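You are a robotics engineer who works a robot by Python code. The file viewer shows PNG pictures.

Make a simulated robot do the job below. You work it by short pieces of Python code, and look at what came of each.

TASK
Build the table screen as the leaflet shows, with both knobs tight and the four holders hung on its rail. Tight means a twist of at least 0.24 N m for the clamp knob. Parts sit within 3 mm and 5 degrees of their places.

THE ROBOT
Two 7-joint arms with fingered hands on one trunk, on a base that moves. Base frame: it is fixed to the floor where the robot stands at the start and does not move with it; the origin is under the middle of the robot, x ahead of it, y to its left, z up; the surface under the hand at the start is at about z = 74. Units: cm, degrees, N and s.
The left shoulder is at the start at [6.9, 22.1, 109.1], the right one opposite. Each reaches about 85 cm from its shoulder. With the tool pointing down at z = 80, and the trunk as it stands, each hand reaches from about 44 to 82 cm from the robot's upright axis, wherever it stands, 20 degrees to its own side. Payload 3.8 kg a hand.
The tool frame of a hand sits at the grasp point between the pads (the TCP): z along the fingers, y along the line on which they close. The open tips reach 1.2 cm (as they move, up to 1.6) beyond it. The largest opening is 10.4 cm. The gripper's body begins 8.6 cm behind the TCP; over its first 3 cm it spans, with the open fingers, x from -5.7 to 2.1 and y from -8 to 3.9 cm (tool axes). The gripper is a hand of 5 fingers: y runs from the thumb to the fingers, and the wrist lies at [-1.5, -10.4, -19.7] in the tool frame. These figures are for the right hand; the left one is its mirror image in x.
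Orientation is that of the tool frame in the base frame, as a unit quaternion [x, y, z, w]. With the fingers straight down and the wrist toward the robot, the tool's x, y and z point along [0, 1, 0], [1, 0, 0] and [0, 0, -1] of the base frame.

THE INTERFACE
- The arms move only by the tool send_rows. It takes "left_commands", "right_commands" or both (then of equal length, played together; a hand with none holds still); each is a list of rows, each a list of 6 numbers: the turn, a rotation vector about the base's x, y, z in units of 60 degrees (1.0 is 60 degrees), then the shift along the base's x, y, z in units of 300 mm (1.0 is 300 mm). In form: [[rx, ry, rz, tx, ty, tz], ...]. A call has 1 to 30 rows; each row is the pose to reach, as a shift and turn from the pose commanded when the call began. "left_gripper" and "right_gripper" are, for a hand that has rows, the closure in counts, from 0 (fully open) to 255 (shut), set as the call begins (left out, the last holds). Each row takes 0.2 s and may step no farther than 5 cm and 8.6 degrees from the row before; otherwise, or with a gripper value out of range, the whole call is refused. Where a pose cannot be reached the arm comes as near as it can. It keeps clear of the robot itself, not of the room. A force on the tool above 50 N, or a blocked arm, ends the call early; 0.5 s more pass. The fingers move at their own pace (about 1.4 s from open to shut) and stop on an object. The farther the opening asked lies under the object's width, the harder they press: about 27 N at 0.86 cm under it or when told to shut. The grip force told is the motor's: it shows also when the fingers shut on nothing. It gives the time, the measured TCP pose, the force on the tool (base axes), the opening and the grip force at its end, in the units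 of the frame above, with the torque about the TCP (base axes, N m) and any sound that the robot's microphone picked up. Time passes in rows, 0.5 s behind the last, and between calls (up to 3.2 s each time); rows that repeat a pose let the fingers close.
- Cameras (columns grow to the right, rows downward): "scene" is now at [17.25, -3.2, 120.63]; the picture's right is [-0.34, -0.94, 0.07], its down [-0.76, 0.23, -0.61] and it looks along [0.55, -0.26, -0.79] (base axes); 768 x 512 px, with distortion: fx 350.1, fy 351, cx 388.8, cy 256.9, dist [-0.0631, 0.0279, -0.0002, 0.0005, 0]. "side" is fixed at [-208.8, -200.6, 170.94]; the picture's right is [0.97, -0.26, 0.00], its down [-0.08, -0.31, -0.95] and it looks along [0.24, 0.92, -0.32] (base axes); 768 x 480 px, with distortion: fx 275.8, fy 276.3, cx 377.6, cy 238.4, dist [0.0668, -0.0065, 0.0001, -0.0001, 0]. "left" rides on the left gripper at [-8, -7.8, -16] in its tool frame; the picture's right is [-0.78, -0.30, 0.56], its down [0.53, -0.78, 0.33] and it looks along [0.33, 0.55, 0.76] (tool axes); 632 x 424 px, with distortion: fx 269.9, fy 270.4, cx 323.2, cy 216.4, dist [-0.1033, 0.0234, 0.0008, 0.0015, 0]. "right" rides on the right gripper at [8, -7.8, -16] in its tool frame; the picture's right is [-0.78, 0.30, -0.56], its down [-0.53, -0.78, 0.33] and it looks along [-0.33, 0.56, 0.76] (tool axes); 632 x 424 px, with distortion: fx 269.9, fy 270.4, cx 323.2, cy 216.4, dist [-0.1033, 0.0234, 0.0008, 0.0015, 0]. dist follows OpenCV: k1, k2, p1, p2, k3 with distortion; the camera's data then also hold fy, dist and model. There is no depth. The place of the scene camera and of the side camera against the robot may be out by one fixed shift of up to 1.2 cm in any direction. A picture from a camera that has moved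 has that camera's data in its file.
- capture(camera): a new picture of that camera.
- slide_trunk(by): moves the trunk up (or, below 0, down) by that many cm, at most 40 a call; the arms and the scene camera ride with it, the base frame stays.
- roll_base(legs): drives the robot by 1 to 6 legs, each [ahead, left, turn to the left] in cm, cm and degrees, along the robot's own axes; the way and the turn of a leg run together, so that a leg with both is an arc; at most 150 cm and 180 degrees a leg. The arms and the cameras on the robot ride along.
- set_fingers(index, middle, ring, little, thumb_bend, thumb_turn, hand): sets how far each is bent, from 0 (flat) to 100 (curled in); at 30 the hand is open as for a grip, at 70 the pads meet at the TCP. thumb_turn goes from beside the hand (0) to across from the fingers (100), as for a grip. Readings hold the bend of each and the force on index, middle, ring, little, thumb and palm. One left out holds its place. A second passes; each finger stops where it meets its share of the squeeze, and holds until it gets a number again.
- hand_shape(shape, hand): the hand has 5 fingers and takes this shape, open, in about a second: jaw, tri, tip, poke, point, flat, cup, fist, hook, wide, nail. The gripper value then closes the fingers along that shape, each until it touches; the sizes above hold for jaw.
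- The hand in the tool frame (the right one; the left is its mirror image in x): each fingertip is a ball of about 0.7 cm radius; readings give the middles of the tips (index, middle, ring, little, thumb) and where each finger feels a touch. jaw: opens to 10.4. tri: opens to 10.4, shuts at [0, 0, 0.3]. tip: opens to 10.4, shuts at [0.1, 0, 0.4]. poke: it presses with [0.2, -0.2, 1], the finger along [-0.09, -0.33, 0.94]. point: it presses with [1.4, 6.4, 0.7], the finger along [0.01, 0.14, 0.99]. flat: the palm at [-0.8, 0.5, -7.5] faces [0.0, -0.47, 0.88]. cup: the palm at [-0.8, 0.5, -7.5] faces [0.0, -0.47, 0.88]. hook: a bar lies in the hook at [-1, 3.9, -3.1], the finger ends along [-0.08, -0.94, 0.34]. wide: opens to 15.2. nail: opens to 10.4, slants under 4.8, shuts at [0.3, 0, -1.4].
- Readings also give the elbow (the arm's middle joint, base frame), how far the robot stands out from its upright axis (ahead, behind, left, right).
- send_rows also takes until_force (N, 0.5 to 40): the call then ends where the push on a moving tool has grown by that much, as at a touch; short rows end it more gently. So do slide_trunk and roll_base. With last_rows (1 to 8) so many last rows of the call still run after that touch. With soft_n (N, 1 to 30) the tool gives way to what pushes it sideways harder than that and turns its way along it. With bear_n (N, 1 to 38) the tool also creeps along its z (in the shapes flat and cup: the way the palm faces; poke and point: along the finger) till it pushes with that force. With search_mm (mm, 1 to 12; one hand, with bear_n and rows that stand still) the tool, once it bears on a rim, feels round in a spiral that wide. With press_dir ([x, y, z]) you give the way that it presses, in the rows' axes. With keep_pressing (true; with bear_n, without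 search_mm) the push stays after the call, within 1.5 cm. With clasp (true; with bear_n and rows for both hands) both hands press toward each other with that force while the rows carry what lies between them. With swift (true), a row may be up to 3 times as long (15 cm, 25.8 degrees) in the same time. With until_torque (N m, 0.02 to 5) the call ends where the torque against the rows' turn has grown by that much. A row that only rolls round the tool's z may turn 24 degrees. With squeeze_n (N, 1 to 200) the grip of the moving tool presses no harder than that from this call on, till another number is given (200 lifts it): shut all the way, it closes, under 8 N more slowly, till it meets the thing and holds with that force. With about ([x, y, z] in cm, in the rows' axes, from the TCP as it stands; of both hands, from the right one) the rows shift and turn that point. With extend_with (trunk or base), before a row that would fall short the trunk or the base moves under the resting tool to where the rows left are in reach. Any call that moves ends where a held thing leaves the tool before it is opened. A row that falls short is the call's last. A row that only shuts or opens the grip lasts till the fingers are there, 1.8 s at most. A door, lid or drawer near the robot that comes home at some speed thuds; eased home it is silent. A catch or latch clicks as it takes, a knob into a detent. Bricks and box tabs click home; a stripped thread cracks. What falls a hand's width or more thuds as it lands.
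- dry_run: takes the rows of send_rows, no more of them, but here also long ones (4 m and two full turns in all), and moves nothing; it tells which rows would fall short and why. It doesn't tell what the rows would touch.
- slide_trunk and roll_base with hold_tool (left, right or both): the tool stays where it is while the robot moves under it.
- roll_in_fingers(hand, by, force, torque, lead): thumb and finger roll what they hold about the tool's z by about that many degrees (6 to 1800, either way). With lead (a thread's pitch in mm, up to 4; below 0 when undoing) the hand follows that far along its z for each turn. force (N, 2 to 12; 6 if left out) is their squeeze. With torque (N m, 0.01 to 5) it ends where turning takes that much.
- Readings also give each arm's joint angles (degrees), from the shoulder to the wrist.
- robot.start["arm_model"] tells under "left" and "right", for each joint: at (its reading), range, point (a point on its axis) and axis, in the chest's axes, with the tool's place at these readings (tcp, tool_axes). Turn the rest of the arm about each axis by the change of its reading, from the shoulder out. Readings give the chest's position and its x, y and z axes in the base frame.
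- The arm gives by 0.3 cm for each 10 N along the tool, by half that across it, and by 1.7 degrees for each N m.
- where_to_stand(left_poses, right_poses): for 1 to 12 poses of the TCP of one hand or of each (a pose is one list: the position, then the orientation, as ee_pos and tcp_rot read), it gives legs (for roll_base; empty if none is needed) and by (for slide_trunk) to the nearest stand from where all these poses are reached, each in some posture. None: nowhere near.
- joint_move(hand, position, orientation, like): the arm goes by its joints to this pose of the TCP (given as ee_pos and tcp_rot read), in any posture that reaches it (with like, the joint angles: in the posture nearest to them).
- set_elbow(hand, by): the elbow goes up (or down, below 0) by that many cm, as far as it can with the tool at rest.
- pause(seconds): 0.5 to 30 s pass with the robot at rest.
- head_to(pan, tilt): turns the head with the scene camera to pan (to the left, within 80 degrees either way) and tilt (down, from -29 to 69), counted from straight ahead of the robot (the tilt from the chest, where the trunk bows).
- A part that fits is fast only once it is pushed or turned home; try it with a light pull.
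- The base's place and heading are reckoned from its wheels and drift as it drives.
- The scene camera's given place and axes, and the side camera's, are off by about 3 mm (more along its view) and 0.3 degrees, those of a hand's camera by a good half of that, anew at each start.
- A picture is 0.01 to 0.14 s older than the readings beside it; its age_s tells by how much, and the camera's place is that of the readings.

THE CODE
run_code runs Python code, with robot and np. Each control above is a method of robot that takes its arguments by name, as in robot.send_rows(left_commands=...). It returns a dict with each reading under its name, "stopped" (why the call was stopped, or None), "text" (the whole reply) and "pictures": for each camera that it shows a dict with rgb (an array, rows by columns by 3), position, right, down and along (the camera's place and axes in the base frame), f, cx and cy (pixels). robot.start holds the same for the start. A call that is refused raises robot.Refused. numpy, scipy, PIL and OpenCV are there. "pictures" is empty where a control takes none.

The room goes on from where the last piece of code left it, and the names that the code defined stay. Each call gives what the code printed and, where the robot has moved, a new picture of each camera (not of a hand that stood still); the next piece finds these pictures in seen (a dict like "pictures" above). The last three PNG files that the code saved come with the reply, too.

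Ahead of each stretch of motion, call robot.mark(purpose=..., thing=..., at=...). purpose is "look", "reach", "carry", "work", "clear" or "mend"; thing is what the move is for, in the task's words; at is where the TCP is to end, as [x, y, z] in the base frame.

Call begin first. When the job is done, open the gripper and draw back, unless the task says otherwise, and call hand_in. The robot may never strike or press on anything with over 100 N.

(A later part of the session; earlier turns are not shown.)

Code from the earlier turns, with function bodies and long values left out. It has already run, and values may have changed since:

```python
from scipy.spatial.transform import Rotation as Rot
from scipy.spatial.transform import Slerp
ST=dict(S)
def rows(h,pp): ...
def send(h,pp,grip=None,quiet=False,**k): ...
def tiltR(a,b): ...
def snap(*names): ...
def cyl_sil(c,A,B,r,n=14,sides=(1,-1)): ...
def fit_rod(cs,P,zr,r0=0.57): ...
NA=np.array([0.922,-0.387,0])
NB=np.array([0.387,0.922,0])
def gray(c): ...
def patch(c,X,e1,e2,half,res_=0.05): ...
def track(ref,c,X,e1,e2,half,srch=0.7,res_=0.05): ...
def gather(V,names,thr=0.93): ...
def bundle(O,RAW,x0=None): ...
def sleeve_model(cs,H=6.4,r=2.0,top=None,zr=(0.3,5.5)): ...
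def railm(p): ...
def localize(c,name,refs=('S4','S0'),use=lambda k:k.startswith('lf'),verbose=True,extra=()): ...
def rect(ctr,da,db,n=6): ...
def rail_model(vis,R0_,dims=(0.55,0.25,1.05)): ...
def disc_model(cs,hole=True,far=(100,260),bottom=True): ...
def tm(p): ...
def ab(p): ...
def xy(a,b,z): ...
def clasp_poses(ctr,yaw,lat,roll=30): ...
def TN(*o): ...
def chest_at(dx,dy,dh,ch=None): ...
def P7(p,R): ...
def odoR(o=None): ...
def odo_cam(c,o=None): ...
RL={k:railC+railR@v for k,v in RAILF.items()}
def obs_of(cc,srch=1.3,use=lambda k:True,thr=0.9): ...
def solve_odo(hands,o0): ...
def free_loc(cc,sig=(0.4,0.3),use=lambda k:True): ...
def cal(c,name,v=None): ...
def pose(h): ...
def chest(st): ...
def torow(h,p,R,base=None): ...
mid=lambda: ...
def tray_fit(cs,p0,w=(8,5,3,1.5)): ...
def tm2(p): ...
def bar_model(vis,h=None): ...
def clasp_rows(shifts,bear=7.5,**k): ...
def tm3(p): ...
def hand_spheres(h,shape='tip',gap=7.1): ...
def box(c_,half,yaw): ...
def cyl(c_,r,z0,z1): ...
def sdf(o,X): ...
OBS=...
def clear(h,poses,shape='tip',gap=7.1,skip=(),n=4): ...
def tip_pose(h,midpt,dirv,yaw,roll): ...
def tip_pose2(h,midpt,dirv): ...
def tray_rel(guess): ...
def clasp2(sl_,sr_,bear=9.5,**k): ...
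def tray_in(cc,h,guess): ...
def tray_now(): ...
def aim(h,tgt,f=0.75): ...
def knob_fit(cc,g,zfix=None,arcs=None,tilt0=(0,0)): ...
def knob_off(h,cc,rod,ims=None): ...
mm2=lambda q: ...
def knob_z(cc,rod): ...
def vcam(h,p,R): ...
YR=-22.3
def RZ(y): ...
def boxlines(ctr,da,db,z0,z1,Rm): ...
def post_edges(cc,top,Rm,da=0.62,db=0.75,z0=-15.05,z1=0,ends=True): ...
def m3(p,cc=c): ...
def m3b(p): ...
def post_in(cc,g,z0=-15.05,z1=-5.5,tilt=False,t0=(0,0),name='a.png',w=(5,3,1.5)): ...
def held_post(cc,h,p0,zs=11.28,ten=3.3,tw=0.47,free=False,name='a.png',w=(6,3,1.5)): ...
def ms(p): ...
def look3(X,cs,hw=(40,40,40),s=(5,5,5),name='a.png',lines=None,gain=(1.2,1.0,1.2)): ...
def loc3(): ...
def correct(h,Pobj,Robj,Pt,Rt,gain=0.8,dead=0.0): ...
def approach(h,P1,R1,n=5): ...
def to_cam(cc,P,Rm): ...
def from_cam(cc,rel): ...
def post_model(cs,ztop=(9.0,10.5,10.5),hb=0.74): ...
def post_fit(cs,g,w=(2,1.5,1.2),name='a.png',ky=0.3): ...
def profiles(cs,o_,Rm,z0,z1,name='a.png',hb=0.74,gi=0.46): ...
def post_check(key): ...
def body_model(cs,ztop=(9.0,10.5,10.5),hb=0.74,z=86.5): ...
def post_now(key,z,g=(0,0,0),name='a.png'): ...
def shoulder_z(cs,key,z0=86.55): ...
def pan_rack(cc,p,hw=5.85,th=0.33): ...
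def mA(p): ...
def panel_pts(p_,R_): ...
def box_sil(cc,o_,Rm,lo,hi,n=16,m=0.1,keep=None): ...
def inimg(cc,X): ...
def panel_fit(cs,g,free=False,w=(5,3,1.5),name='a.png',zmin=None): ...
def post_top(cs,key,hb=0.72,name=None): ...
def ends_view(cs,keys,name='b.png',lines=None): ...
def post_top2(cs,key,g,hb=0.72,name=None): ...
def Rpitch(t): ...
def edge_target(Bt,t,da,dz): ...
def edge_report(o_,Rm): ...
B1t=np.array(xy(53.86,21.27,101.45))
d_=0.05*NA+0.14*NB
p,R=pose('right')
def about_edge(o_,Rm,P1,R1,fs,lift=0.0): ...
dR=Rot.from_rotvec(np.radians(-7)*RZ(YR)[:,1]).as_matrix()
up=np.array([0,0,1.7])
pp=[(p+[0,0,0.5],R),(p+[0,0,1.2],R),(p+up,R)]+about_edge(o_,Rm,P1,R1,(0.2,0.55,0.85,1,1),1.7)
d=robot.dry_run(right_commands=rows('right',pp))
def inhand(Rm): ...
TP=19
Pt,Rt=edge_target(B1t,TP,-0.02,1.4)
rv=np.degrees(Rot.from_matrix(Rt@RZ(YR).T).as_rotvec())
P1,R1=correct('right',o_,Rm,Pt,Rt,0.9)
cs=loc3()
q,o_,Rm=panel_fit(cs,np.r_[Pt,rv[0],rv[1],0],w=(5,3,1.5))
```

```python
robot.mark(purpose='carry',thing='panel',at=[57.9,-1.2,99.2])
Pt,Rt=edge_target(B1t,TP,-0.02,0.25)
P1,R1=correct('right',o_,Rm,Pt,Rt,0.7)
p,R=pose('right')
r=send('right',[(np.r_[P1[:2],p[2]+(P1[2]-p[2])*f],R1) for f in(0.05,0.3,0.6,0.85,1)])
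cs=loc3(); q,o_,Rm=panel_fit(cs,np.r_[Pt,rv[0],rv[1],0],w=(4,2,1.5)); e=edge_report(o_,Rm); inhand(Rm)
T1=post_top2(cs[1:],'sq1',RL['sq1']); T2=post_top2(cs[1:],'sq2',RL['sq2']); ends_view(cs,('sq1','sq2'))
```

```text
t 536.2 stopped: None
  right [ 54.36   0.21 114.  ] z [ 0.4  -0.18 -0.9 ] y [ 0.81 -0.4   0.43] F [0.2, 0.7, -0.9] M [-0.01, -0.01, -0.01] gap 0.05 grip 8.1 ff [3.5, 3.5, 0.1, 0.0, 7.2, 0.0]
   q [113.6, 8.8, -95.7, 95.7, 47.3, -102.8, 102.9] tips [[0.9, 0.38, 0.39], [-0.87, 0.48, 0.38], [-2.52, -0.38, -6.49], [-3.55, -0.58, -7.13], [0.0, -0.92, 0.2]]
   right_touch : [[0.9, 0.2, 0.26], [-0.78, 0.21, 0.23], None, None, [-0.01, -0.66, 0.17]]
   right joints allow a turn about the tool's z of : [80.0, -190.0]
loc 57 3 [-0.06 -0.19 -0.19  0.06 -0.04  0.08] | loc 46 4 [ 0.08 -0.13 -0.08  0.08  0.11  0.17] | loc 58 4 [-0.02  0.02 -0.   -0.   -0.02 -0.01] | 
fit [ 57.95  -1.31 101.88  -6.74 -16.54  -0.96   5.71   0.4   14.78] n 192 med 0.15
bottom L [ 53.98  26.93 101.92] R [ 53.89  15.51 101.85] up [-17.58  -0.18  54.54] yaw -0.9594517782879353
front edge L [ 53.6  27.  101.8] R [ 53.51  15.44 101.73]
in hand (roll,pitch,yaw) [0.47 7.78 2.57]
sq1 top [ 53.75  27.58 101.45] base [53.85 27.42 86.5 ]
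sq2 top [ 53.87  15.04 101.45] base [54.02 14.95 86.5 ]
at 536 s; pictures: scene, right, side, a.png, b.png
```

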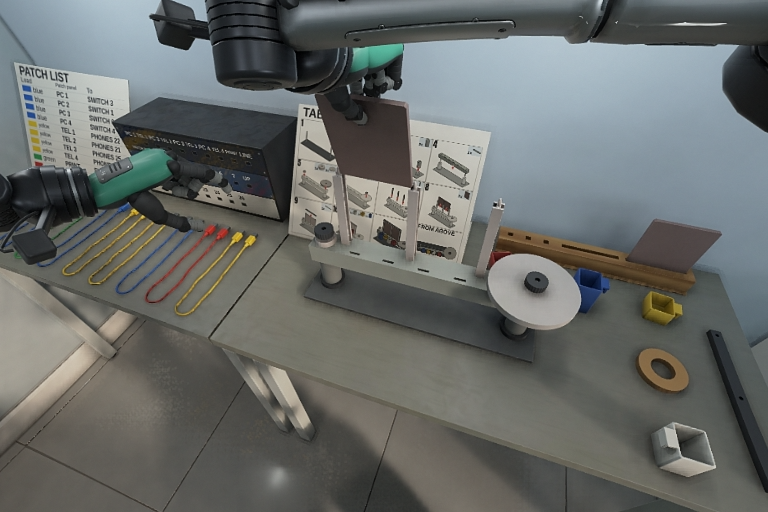

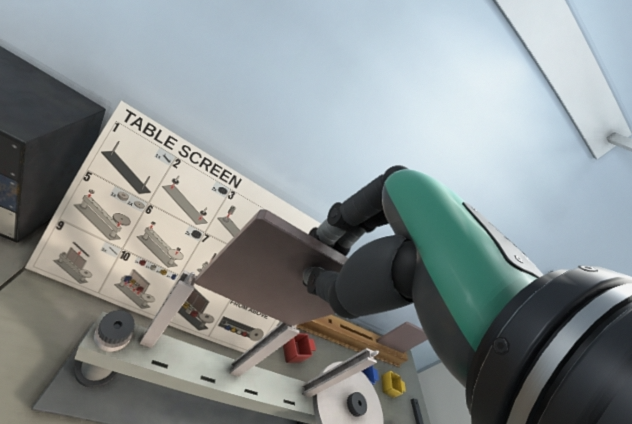

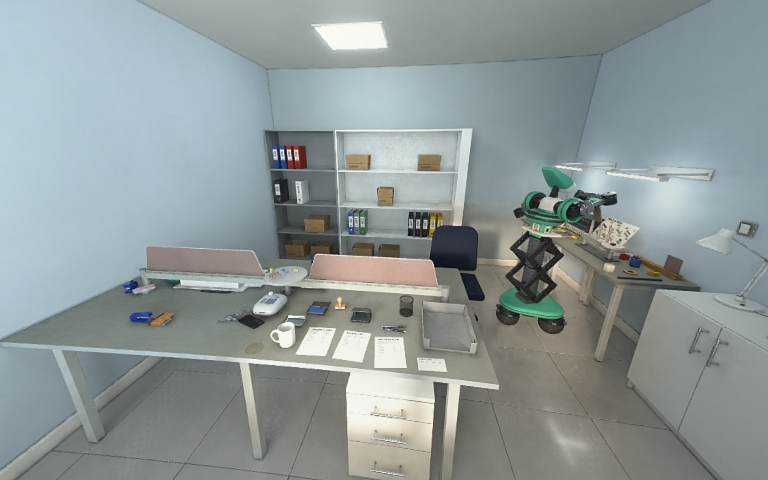

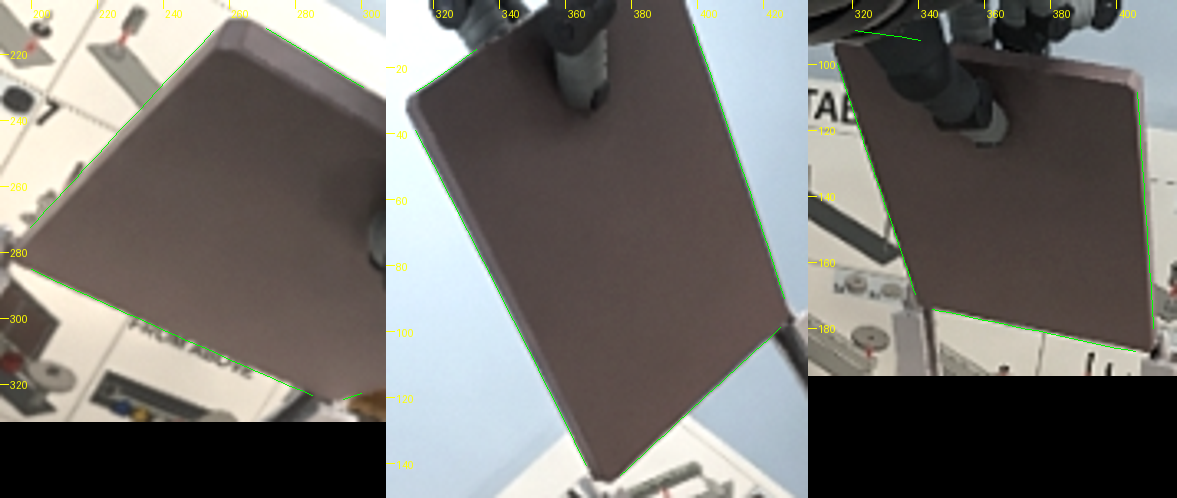

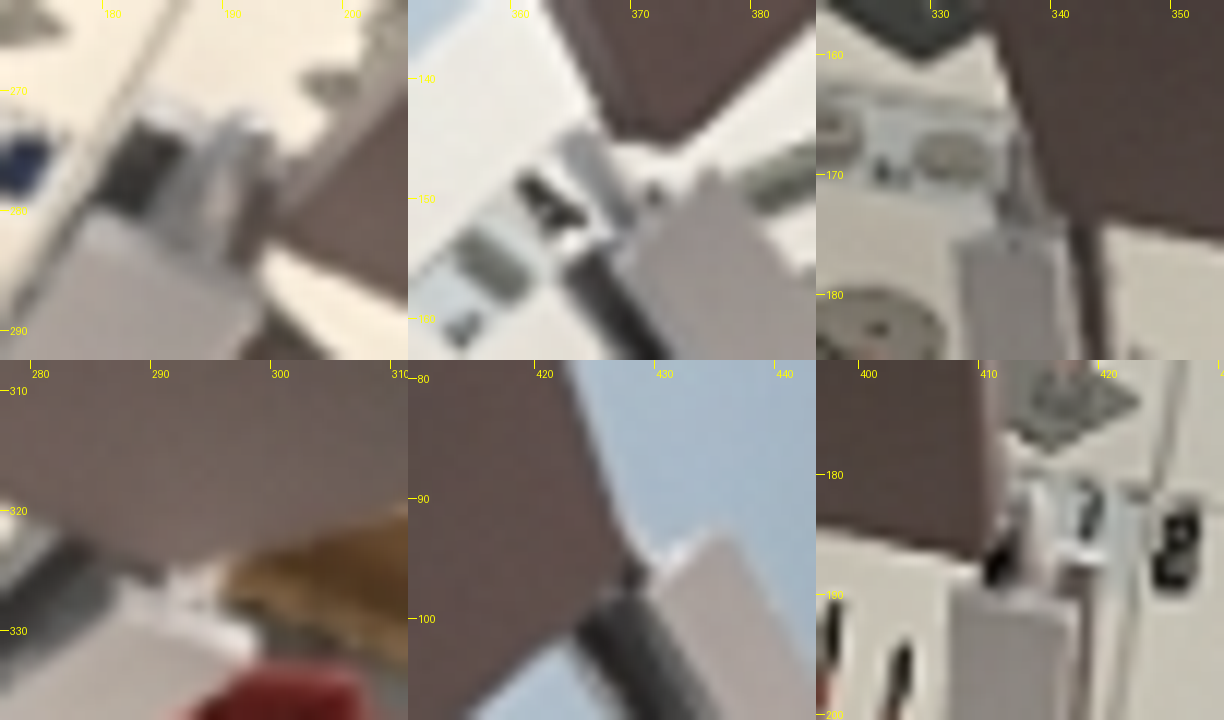

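```python
Pt,Rt=edge_target(B1t,17.6,0.03,0.1)
P1,R1=correct('right',o_,Rm,Pt,Rt,0.85)
p,R=pose('right')
r=send('right',[(np.r_[P1[:2],p[2]],R1),(P1,R1)])
cs=loc3(); q,o_,Rm=panel_fit(cs,np.r_[Pt,q[3],q[4],0],w=(3,2,1.5)); e=edge_report(o_,Rm); inhand(Rm)
T1=post_top2(cs[1:],'sq1',RL['sq1']); T2=post_top2(cs[1:],'sq2',RL['sq2']); ends_view(cs,('sq1','sq2'))
```

```text
t 537.0 stopped: None
  right [ 54.67   0.18 113.74] z [ 0.39 -0.18 -0.9 ] y [ 0.82 -0.38  0.43] F [0.2, 0.2, -0.1] M [0.03, 0.02, -0.05] gap 0.05 grip 7.4 ff [3.4, 3.5, 0.1, 0.0, 7.3, 0.0]
   q [113.4, 9.1, -95.9, 95.3, 47.1, -101.6, 101.4] tips [[0.9, 0.38, 0.39], [-0.87, 0.48, 0.38], [-2.52, -0.38, -6.49], [-3.55, -0.58, -7.13], [0.0, -0.92, 0.2]]
   right_touch : [[0.88, 0.17, 0.27], [-0.74, 0.21, 0.29], None, None, [0.04, -0.66, 0.34]]
   right joints allow a turn about the tool's z of : [80.0, -190.0]
loc 57 3 [ 0.12 -0.13 -0.02  0.03  0.05  0.04] | loc 44 4 [ 0.13 -0.11 -0.11  0.06  0.12  0.12] | loc 58 4 [ 0.01 -0.   -0.01  0.01 -0.   -0.01] | 
fit [ 58.21  -1.43 101.61  -6.73 -15.79   0.33   5.73   0.4   14.78] n 195 med 0.13
bottom L [ 54.15  26.94 101.58] R [ 54.3   15.48 101.64] up [-16.91   0.09  54.75] yaw 0.33376253328635624
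front edge L [ 53.76  26.98 101.46] R [ 53.91  15.43 101.53]
in hand (roll,pitch,yaw) [0.54 8.29 2.69]
sq1 top [ 53.75  27.6  101.45] base [53.85 27.42 86.5 ]
sq2 top [ 53.89  15.04 101.45] base [54.02 14.95 86.5 ]
at 537 s; pictures: scene, right, side, a.png, b.png
```

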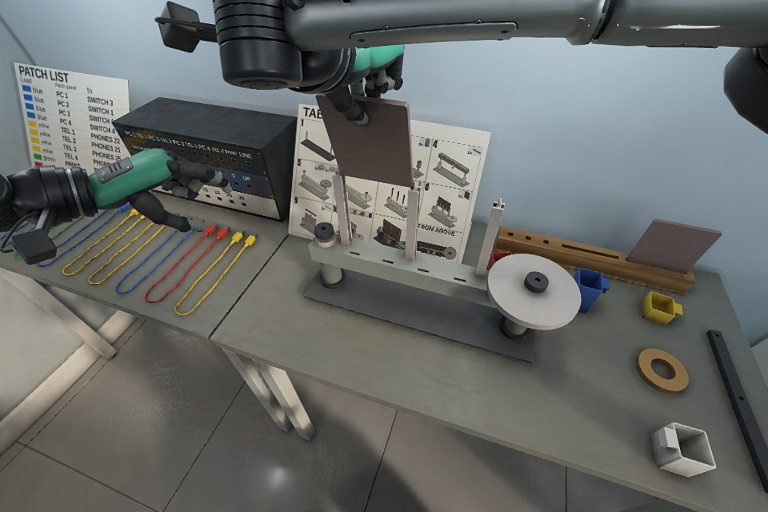

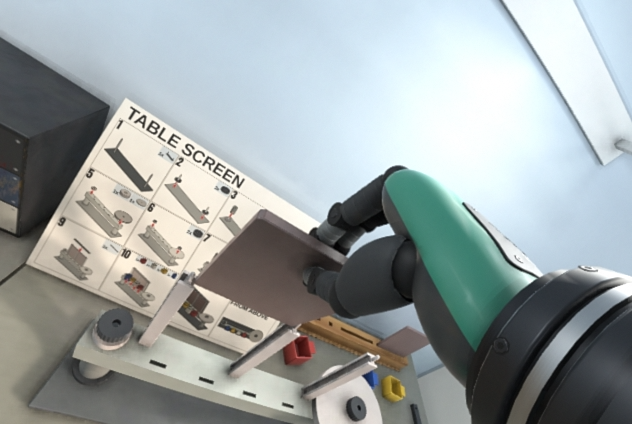

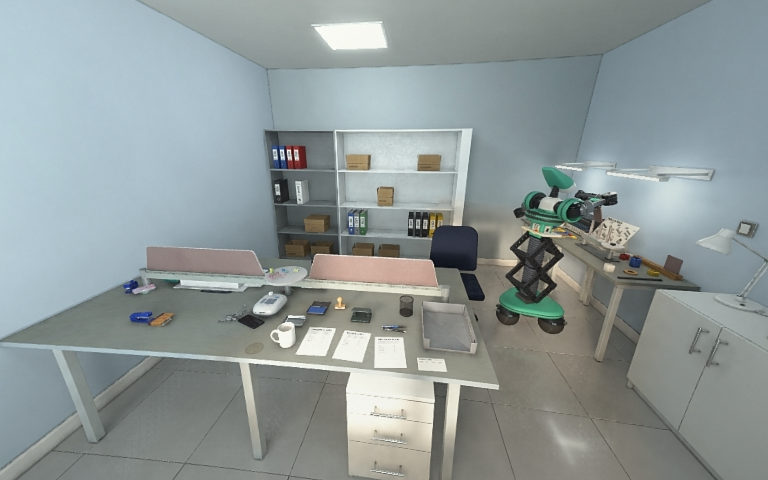

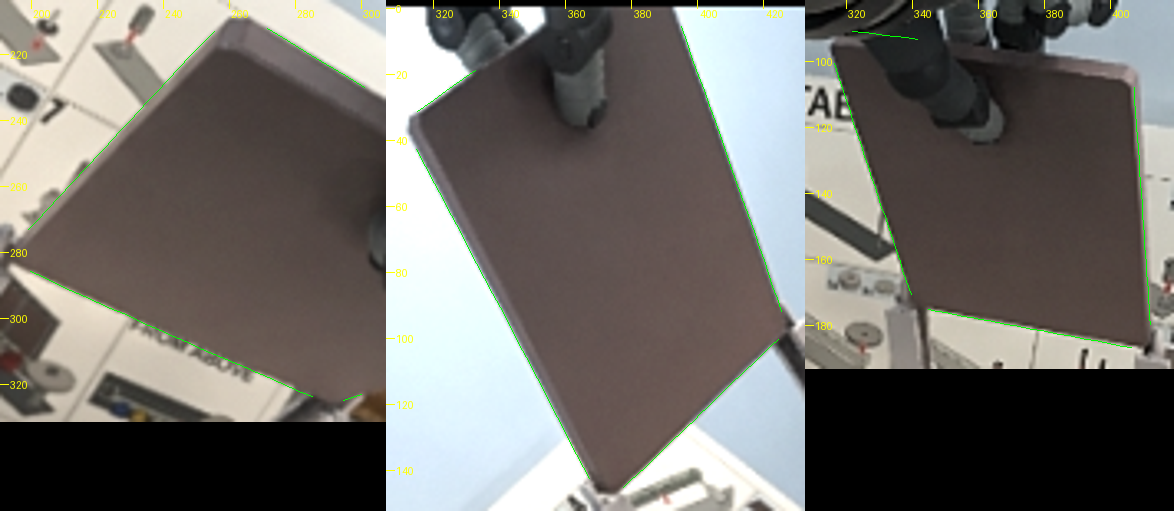

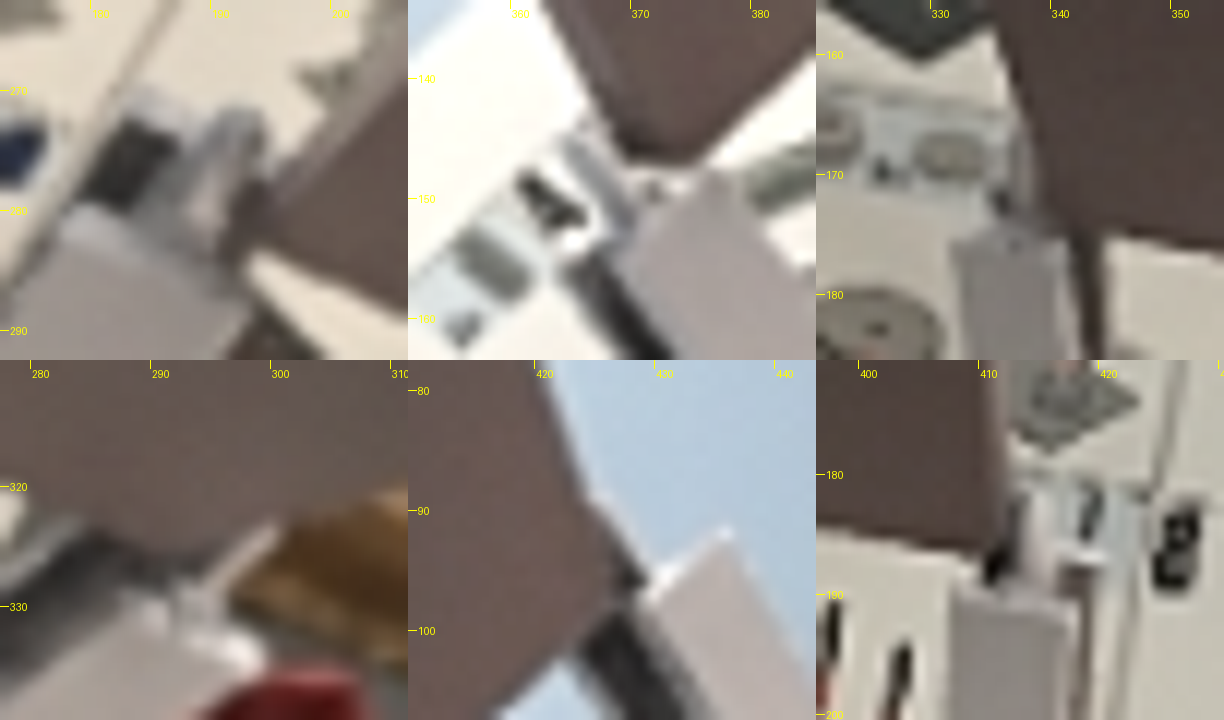

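```python
p,R=pose('right'); d_=-0.22*NA+0.04*NB
r=send('right',[(p+d_*0.3-[0,0,0.15],R),(p+d_*0.7-[0,0,0.3],R),(p+d_-[0,0,0.42],R)])
cs=loc3(); q,o_,Rm=panel_fit(cs,np.r_[o_+d_-[0,0,0.35],q[3],q[4],0],w=(3,2,1.5)); e=edge_report(o_,Rm); inhand(Rm)
T1=post_top2(cs[1:],'sq1',RL['sq1']); T2=post_top2(cs[1:],'sq2',RL['sq2']); ends_view(cs,('sq1','sq2'))
```

```text
t 538.0 stopped: None
  right [ 54.41   0.17 113.4 ] z [ 0.39 -0.18 -0.9 ] y [ 0.82 -0.38  0.43] F [-0.7, -0.4, -0.9] M [0.0, 0.0, -0.02] gap 0.06 grip 8.1 ff [2.9, 3.2, 0.0, 0.0, 6.2, 0.1]
   q [113.0, 9.1, -96.1, 95.9, 46.8, -101.9, 102.1] tips [[0.9, 0.38, 0.39], [-0.75, 0.45, 0.25], [-2.52, -0.38, -6.49], [-3.55, -0.58, -7.13], [0.04, -0.76, 0.23]]
   right_touch : [[0.89, 0.25, 0.31], [-0.77, 0.22, 0.37], None, None, [0.05, -0.58, 0.23]]
   right joints allow a turn about the tool's z of : [90.0, -190.0]
loc 56 3 [ 0.09 -0.08 -0.09  0.01  0.02  0.1 ] | loc 44 4 [ 0.13 -0.11 -0.08  0.07  0.14  0.14] | loc 52 4 [ 0.01 -0.    0.02  0.02  0.01  0.01] | 
fit [ 57.97  -1.33 101.19  -6.8  -15.9   -0.35   5.72   0.4   14.78] n 195 med 0.14
bottom L [ 53.95  26.93 101.17] R [ 53.97  15.5  101.2 ] up [-17.03   0.11  54.71] yaw -0.34817273427893186
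front edge L [ 53.57  26.99 101.05] R [ 53.59  15.43 101.08]
in hand (roll,pitch,yaw) [0.47 8.18 2.02]
sq1 top [ 53.66  27.58 101.45] base [53.85 27.42 86.5 ]
sq2 top [ 53.82  15.02 101.45] base [54.02 14.95 86.5 ]
at 538 s; pictures: scene, right, side, a.png, b.png
```

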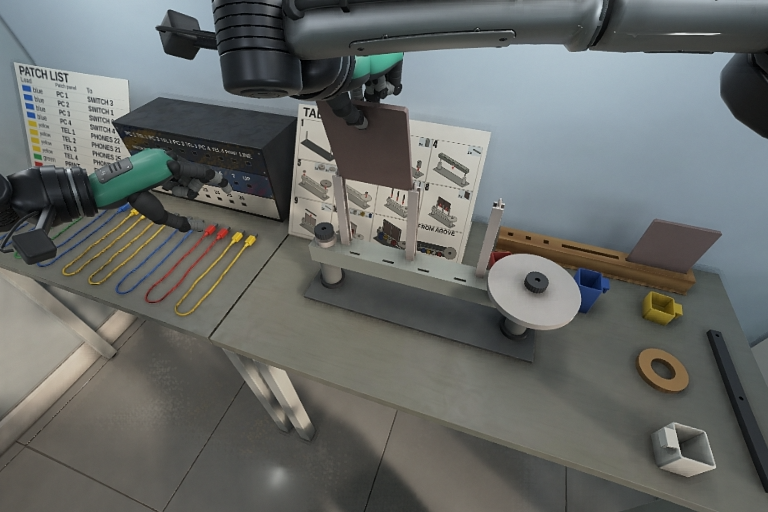

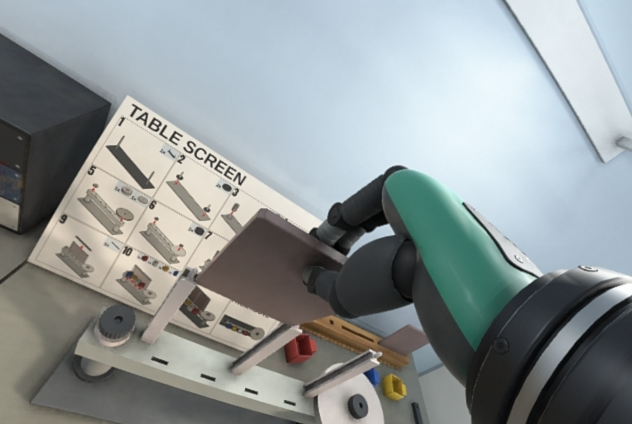

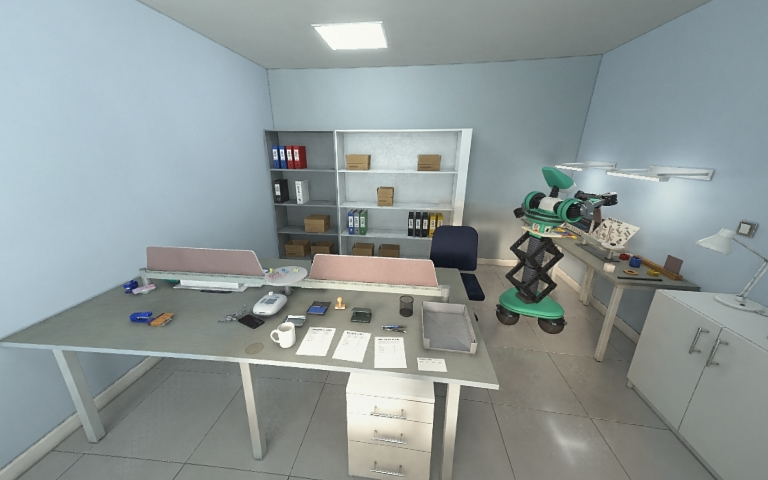

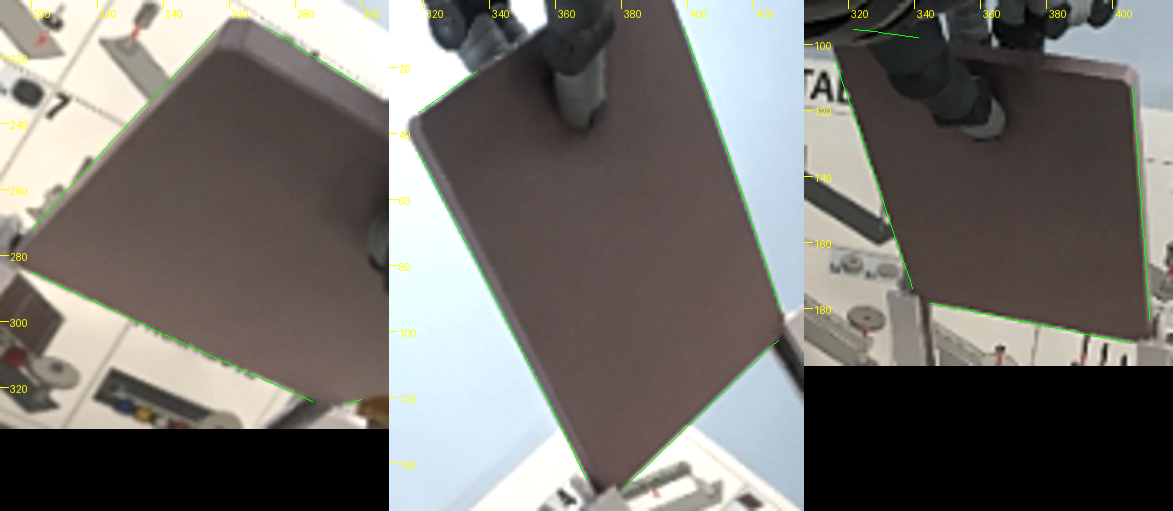

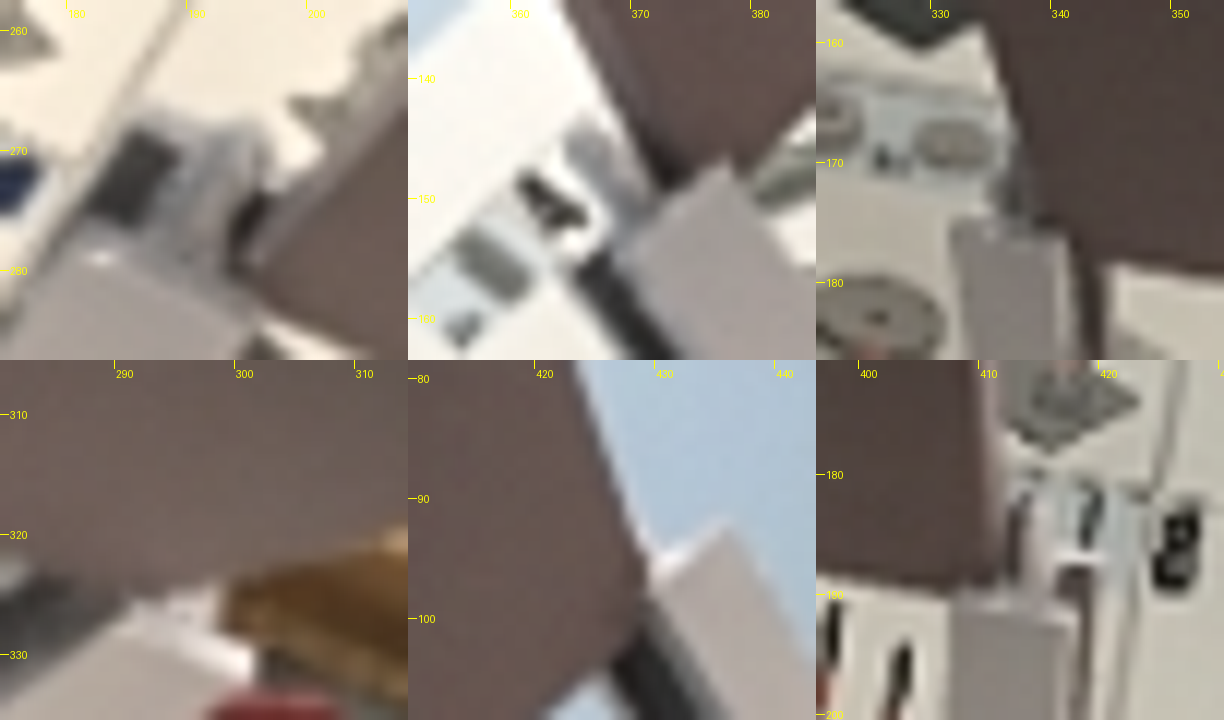

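```python
def upright_rows(o_,Rm,Bt,steps):
    p,R=pose('right'); Ph=Rm.T@(p-o_); Rh=Rm.T@R; out=[]; sl=Slerp([0,1],Rot.from_matrix([Rm,RZ(YR)])); d0=Bt[2]-o_[2]
    for f,dep in steps:
        Rk=sl(f).as_matrix(); ok=np.r_[o_[:2]+(Bt[:2]-o_[:2])*f,Bt[2]-d0-dep]; out.append((ok+Rk@Ph,Rk@Rh))
    return out
pp=upright_rows(o_,Rm,np.array(xy(53.86,21.22,101.45)),[(0.05,0.03),(0.15,0.1),(0.28,0.18),(0.42,0.28),(0.56,0.4),(0.7,0.6),(0.82,0.85),(0.92,1.2),(0.98,1.6),(1,2.0)])
r=send('right',pp,until_force=2.5)
cs=loc3(); p,R=pose('right')
q,o_,Rm=panel_fit(cs,np.r_[xy(53.86,21.22,p[2]-12.75),0,0,0] if r['stopped'] is None else np.r_[o_-[0,0,0.3],q[3]/2,q[4]/2,0],w=(5,3,1.5),zmin=None); inhand(Rm)
T1=post_top2(cs[1:],'sq1',RL['sq1']); T2=post_top2(cs[1:],'sq2',RL['sq2']); ends_view(cs,('sq1','sq2'))
```

```text
t 540.4 stopped: None
  right [ 57.9   -1.13 112.02] z [ 0.13 -0.06 -0.99] y [ 0.9  -0.41  0.14] F [0.4, 0.2, 0.1] M [0.01, -0.02, -0.03] gap 0.01 grip 8.5 ff [3.4, 3.6, 0.0, 0.1, 7.0, 0.0]
   q [108.6, 10.1, -89.7, 81.1, 57.2, -94.9, 88.2] tips [[0.78, 0.36, 0.48], [-0.75, 0.45, 0.25], [-2.52, -0.38, -6.49], [-3.55, -0.58, -7.13], [0.04, -0.76, 0.23]]
   right_touch : [[0.75, 0.23, 0.29], [-0.75, 0.17, 0.38], None, None, [-0.05, -0.58, 0.34]]
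   right joints allow a turn about the tool's z of : [60.0, -140.0]
loc 59 4 [ 0.02 -0.13  0.14  0.02  0.01  0.25] | loc 42 4 [ 0.15 -0.07 -0.09  0.06  0.15  0.1 ] | loc 54 4 [ 0.01 -0.    0.01  0.01  0.01  0.01] | 
fit [58.09 -1.31 99.3  -0.14 -0.36 -1.04  5.77  0.4  14.78] n 201 med 0.19
bottom L [54.12 27.04 99.3 ] R [54.01 15.5  99.29] up [-0.39 -0.01 57.3 ] yaw -1.0389485566224024
in hand (roll,pitch,yaw) [0.22 7.85 0.95]
sq1 top [ 53.89  27.59 101.45] base [53.85 27.42 86.5 ]
sq2 top [ 53.86  15.01 101.45] base [54.02 14.95 86.5 ]
at 540 s; pictures: scene, right, side, a.png, b.png
```

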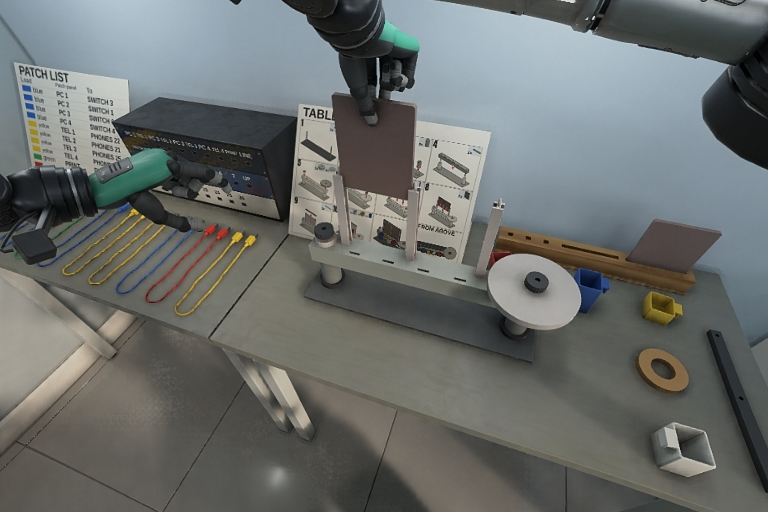

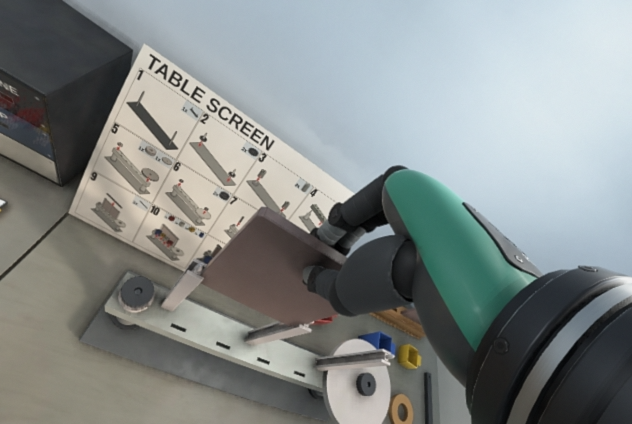

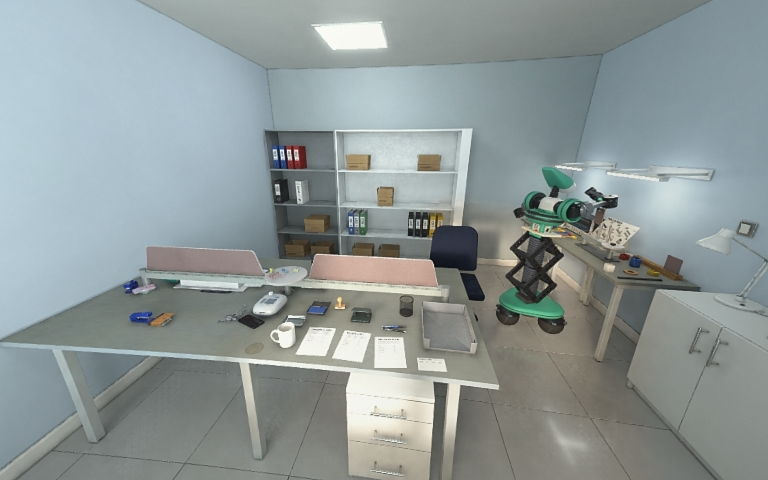

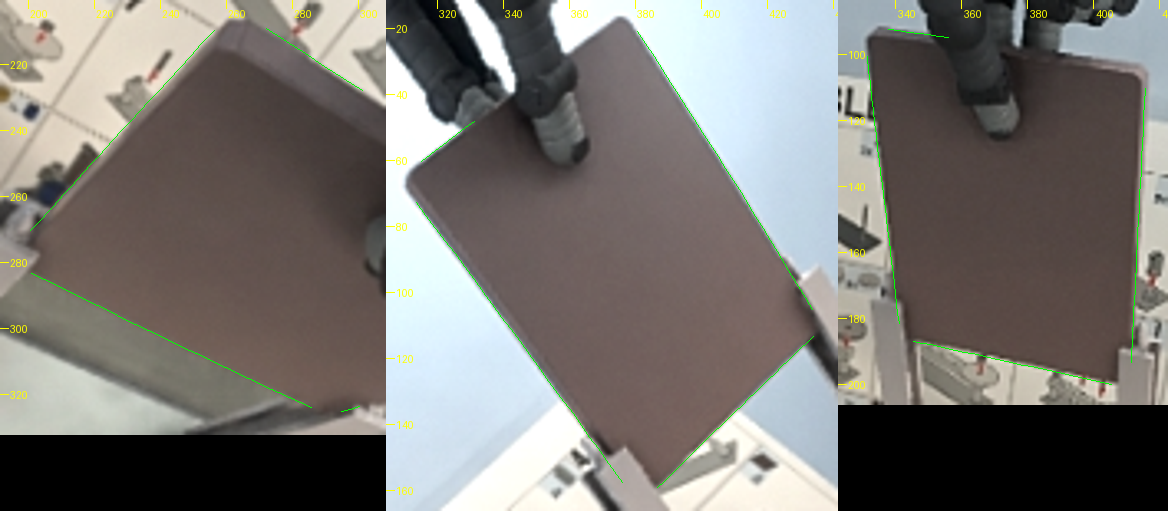

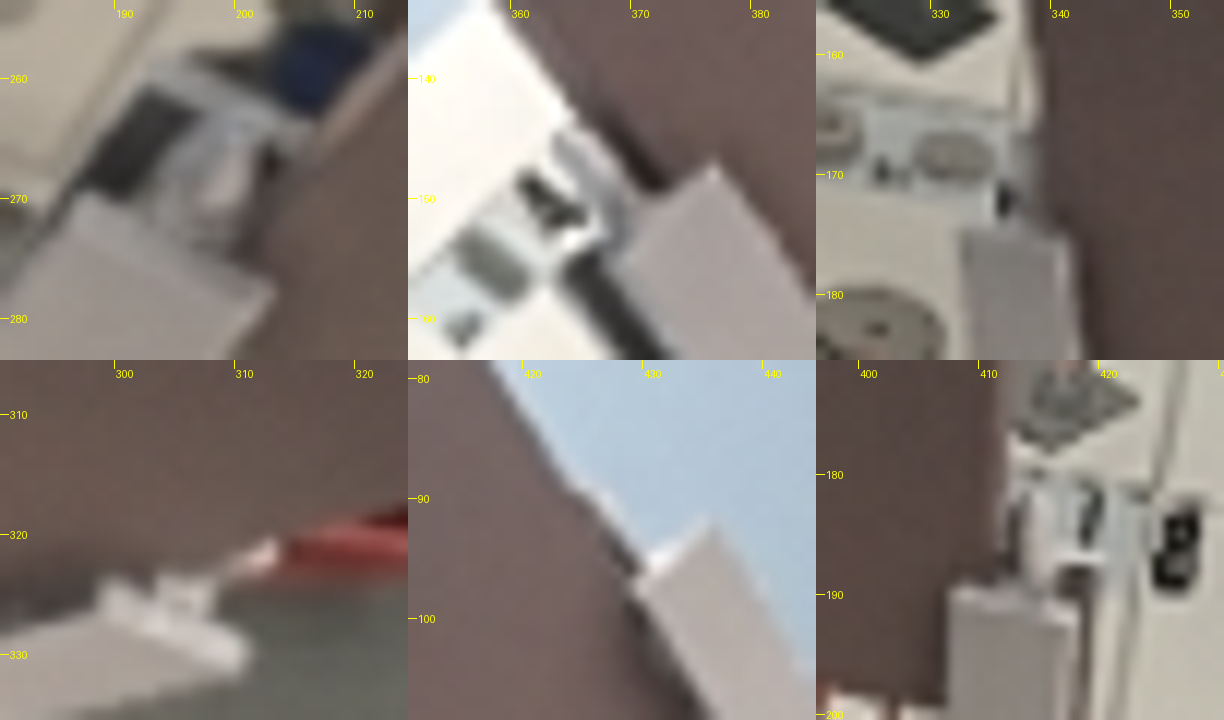

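```python
import inspect
print({k:(v[0],np.round(v[1],1),v[2] if v[0]=='cyl' else np.round(v[2],1)) for k,v in OBS.items()})
print(pose('right'),pose('left'))
```

```text
{'rail': ('box', array([53.8, -9.1, 84.5]), array([ 2.3, 21.5,  2. ])), 'plate': ('box', array([53.8, -9.1, 74.4]), array([ 5.7, 23.1,  0.4])), 'slR': ('cyl', array([ 46.6, -26.6]), 2), 'padR': ('cyl', array([ 46.6, -26.6]), 2.7), 'studR': ('cyl', array([ 46.6, -26.6]), 0.6), 'slL': ('cyl', array([61.2,  8.5]), 2), 'rack': ('box', array([ 63.1, -48.6,  75.9]), array([ 2.3, 20.4,  2. ])), 'wall': ('box', array([ 86.7, -36.4, 100. ]), array([ 10., 100.,  60.])), 'bar': ('box', array([ 30.6, -60.4,  74.6]), array([13.6,  0.9,  0.6])), 'leaflet': ('box', array([76.1, -1.3, 87.3]), array([21.4, 15.3,  0.2])), 'red': ('box', array([ 61.4, -27.9,  76.1]), array([2.2, 2.4, 2.1])), 'red_hook': ('box', array([ 61.2, -30.6,  77.1]), array([0.6, 1.3, 1.1])), 'blue': ('box', array([ 52.4, -41.7,  77.7]), array([2.2, 2.4, 3.8])), 'blue_hook': ('box', array([ 51.2, -44.3,  80.4]), array([0.6, 1.3, 1.1])), 'yellow': ('box', array([ 48.7, -56.8,  75.7]), array([2.2, 2.4, 1.7])), 'yellow_hook': ('box', array([ 47.2, -59.2,  76.3]), array([0.6, 1.3, 1.1])), 'white': ('box', array([ 23.5, -44.1,  76.9]), array([2.2, 2.4, 2.9])), 'white_hook': ('box', array([ 24.5, -41.5,  78.7]), array([0.6, 1.3, 1.1])), 'panB': ('box', array([ 58.1, -60.6,  83.5]), array([0.4, 5.9, 5.8])), 'tray': ('cyl', array([ 46.6, -26.6]), 7.5), 'ringL': ('cyl', array([61.2,  8.5]), 2.2), 'kR': ('cyl', array([ 46.6, -26.6]), 1.8), 'P1': ('box', array([60.3,  4.4, 94.7]), array([0.8, 0.8, 8.2])), 'P2': ('box', array([55.6, -7.1, 94.7]), array([0.8, 0.8, 8.2])), 'P3': ('box', array([ 50.9, -18.6,  94.7]), array([0.8, 0.8, 8.2]))}
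(array([ 57.9 ,  -1.13, 112.02]), array([[ 0.41,  0.9 ,  0.13],
       [ 0.91, -0.41, -0.06],
       [-0.  ,  0.14, -0.99]])) (array([ 53.94,  23.31, 101.15]), array([[ 0.81,  0.47,  0.34],
       [ 0.58, -0.66, -0.48],
       [ 0.  ,  0.59, -0.81]]))
at 540 s; pictures: none, as the robot has not moved
```

```python
p,R=pose('right')
P1_=p+RZ(YR)@[-0.12,0,0]+[0,0,-12.85]
print(clear('right',[(P1_,R)],'tri',0.8,n=4), clear('right',[(P1_,R)],'tri',4,n=4))
print(ST['right_fingertips'],ST['right_finger_gap'])
print(P1_+np.array(ST['right_fingertips'])@R.T, [ab(x) for x in P1_+np.array(ST['right_fingertips'])@R.T])
pp=[(p+(P1_-p)*f,R) for f in np.linspace(0,1,27)[1:]]
print(robot.dry_run(right_commands=rows('right',pp))['text'])
```

```text
[('P2', (1.3, 36)), ('P1', (3.4, 3)), ('ringL', (11.2, 9)), ('rail', (11.4, 40))] [('P2', (1.3, 36)), ('P1', (3.9, 3)), ('rail', (11.2, 40)), ('ringL', (11.3, 40))]
[[0.78, 0.36, 0.48], [-0.75, 0.45, 0.25], [-2.52, -0.38, -6.49], [-3.55, -0.58, -7.13], [0.04, -0.76, 0.23]] 0.01
[[ 58.5   -0.55  98.74]
 [ 57.92  -1.96  98.99]
 [ 55.57  -2.83 105.54]
 [ 54.88  -3.64 106.15]
 [ 57.15  -0.75  98.83]] [array([54.14, 22.13, 98.74]), array([54.16, 20.6 , 98.99]), array([ 52.33,  18.9 , 105.54]), array([ 52.01,  17.88, 106.15]), array([52.98, 21.43, 98.83])]
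every row is in reach
right fingertips at the last pose, as now bent (base frame): [[58.6, -0.7, 98.9], [58.0, -2.2, 99.0], [55.7, -3.0, 105.6], [55.0, -3.9, 106.2], [57.2, -0.9, 98.9]]
at 540 s; pictures: scene, side
```

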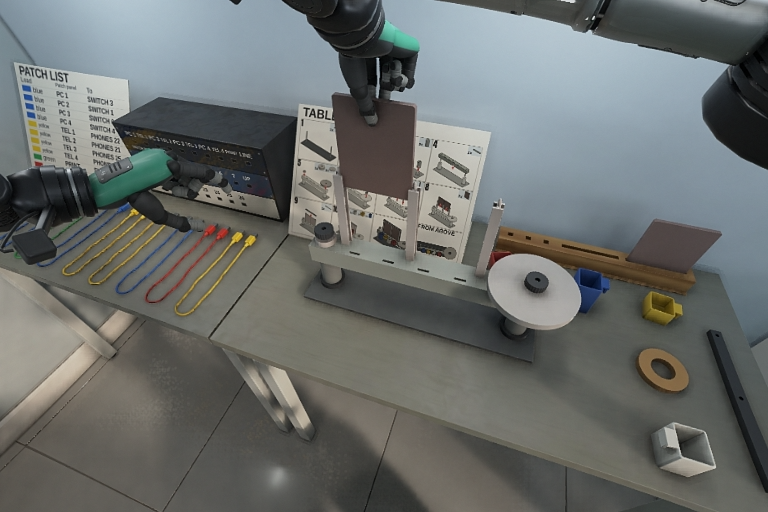

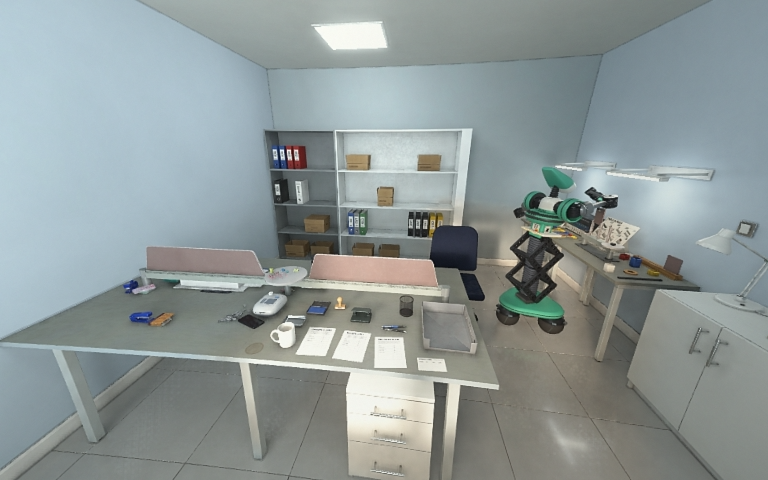

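```python
robot.mark(purpose='work',thing='first panel, slid down the grooves of the left bay',at=[float(x) for x in P1_])
r=send('right',pp,until_force=6)
import os; print([f for f in os.listdir('.') if f.endswith('.png')])
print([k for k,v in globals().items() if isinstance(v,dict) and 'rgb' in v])
```

```text
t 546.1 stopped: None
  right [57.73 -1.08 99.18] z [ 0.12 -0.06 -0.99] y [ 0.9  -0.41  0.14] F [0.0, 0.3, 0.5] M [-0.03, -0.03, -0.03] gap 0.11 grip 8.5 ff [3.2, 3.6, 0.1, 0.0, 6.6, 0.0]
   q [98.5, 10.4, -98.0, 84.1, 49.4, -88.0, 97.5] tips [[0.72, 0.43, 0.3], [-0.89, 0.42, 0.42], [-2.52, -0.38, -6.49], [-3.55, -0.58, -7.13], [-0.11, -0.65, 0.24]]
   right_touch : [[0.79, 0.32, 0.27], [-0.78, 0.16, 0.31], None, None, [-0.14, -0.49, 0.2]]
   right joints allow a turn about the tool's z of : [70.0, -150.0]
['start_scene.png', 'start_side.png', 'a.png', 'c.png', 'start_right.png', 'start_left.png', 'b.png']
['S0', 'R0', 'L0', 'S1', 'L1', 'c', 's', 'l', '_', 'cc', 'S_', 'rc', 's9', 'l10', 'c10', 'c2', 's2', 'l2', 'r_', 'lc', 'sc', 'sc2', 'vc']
at 546 s; pictures: scene, right, side
```

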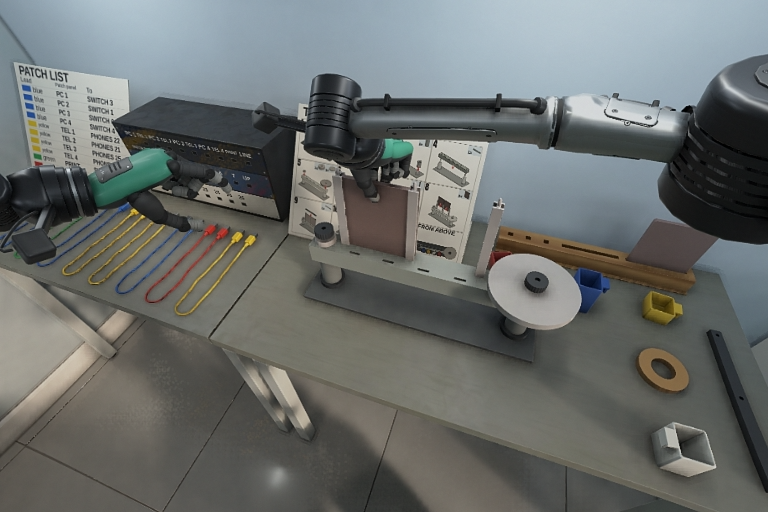

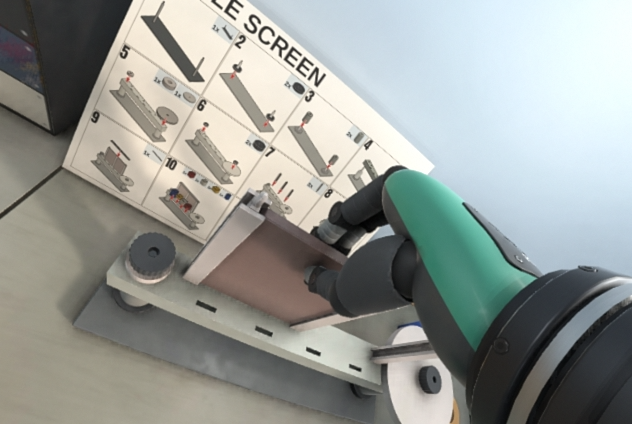

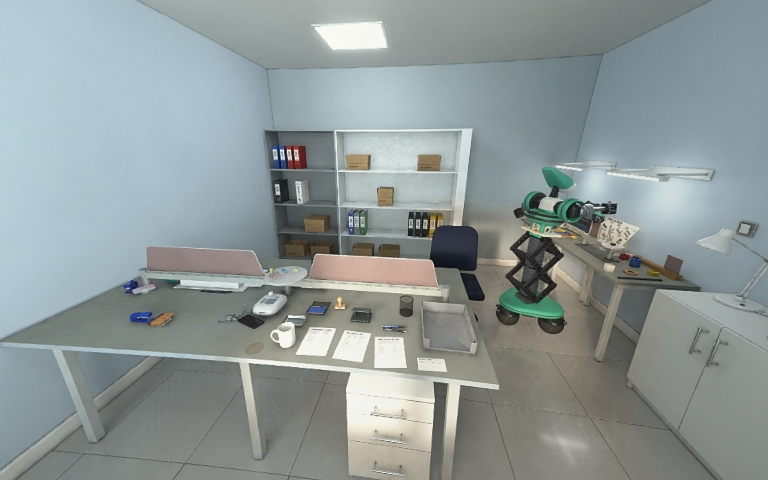

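```python
cs=loc3()
cA=xy(53.9,21.25,86.5); RA=RZ(YR)
L=[np.array([cA+RA@[-0.4,s_*5.78,z_] for s_,z_ in[(1,0),(-1,0),(-1,14.78),(1,14.78),(1,0)]])]
look3(cA+[0,0,7],cs,hw=(80,70,55),s=(3.2,3.6,4.5),lines=L)
ends_view(cs,['sq1','sq2'],lines=L)
```

```text
loc 52 2 [ 0.1  -0.11 -0.01  0.12 -0.01  0.17] | loc 32 2 [ 0.02 -0.21 -0.06  0.15  0.1   0.27] | loc 35 2 [ 0.02  0.02 -0.   -0.   -0.   -0.01] |
at 546 s; pictures: a.png, b.png
```

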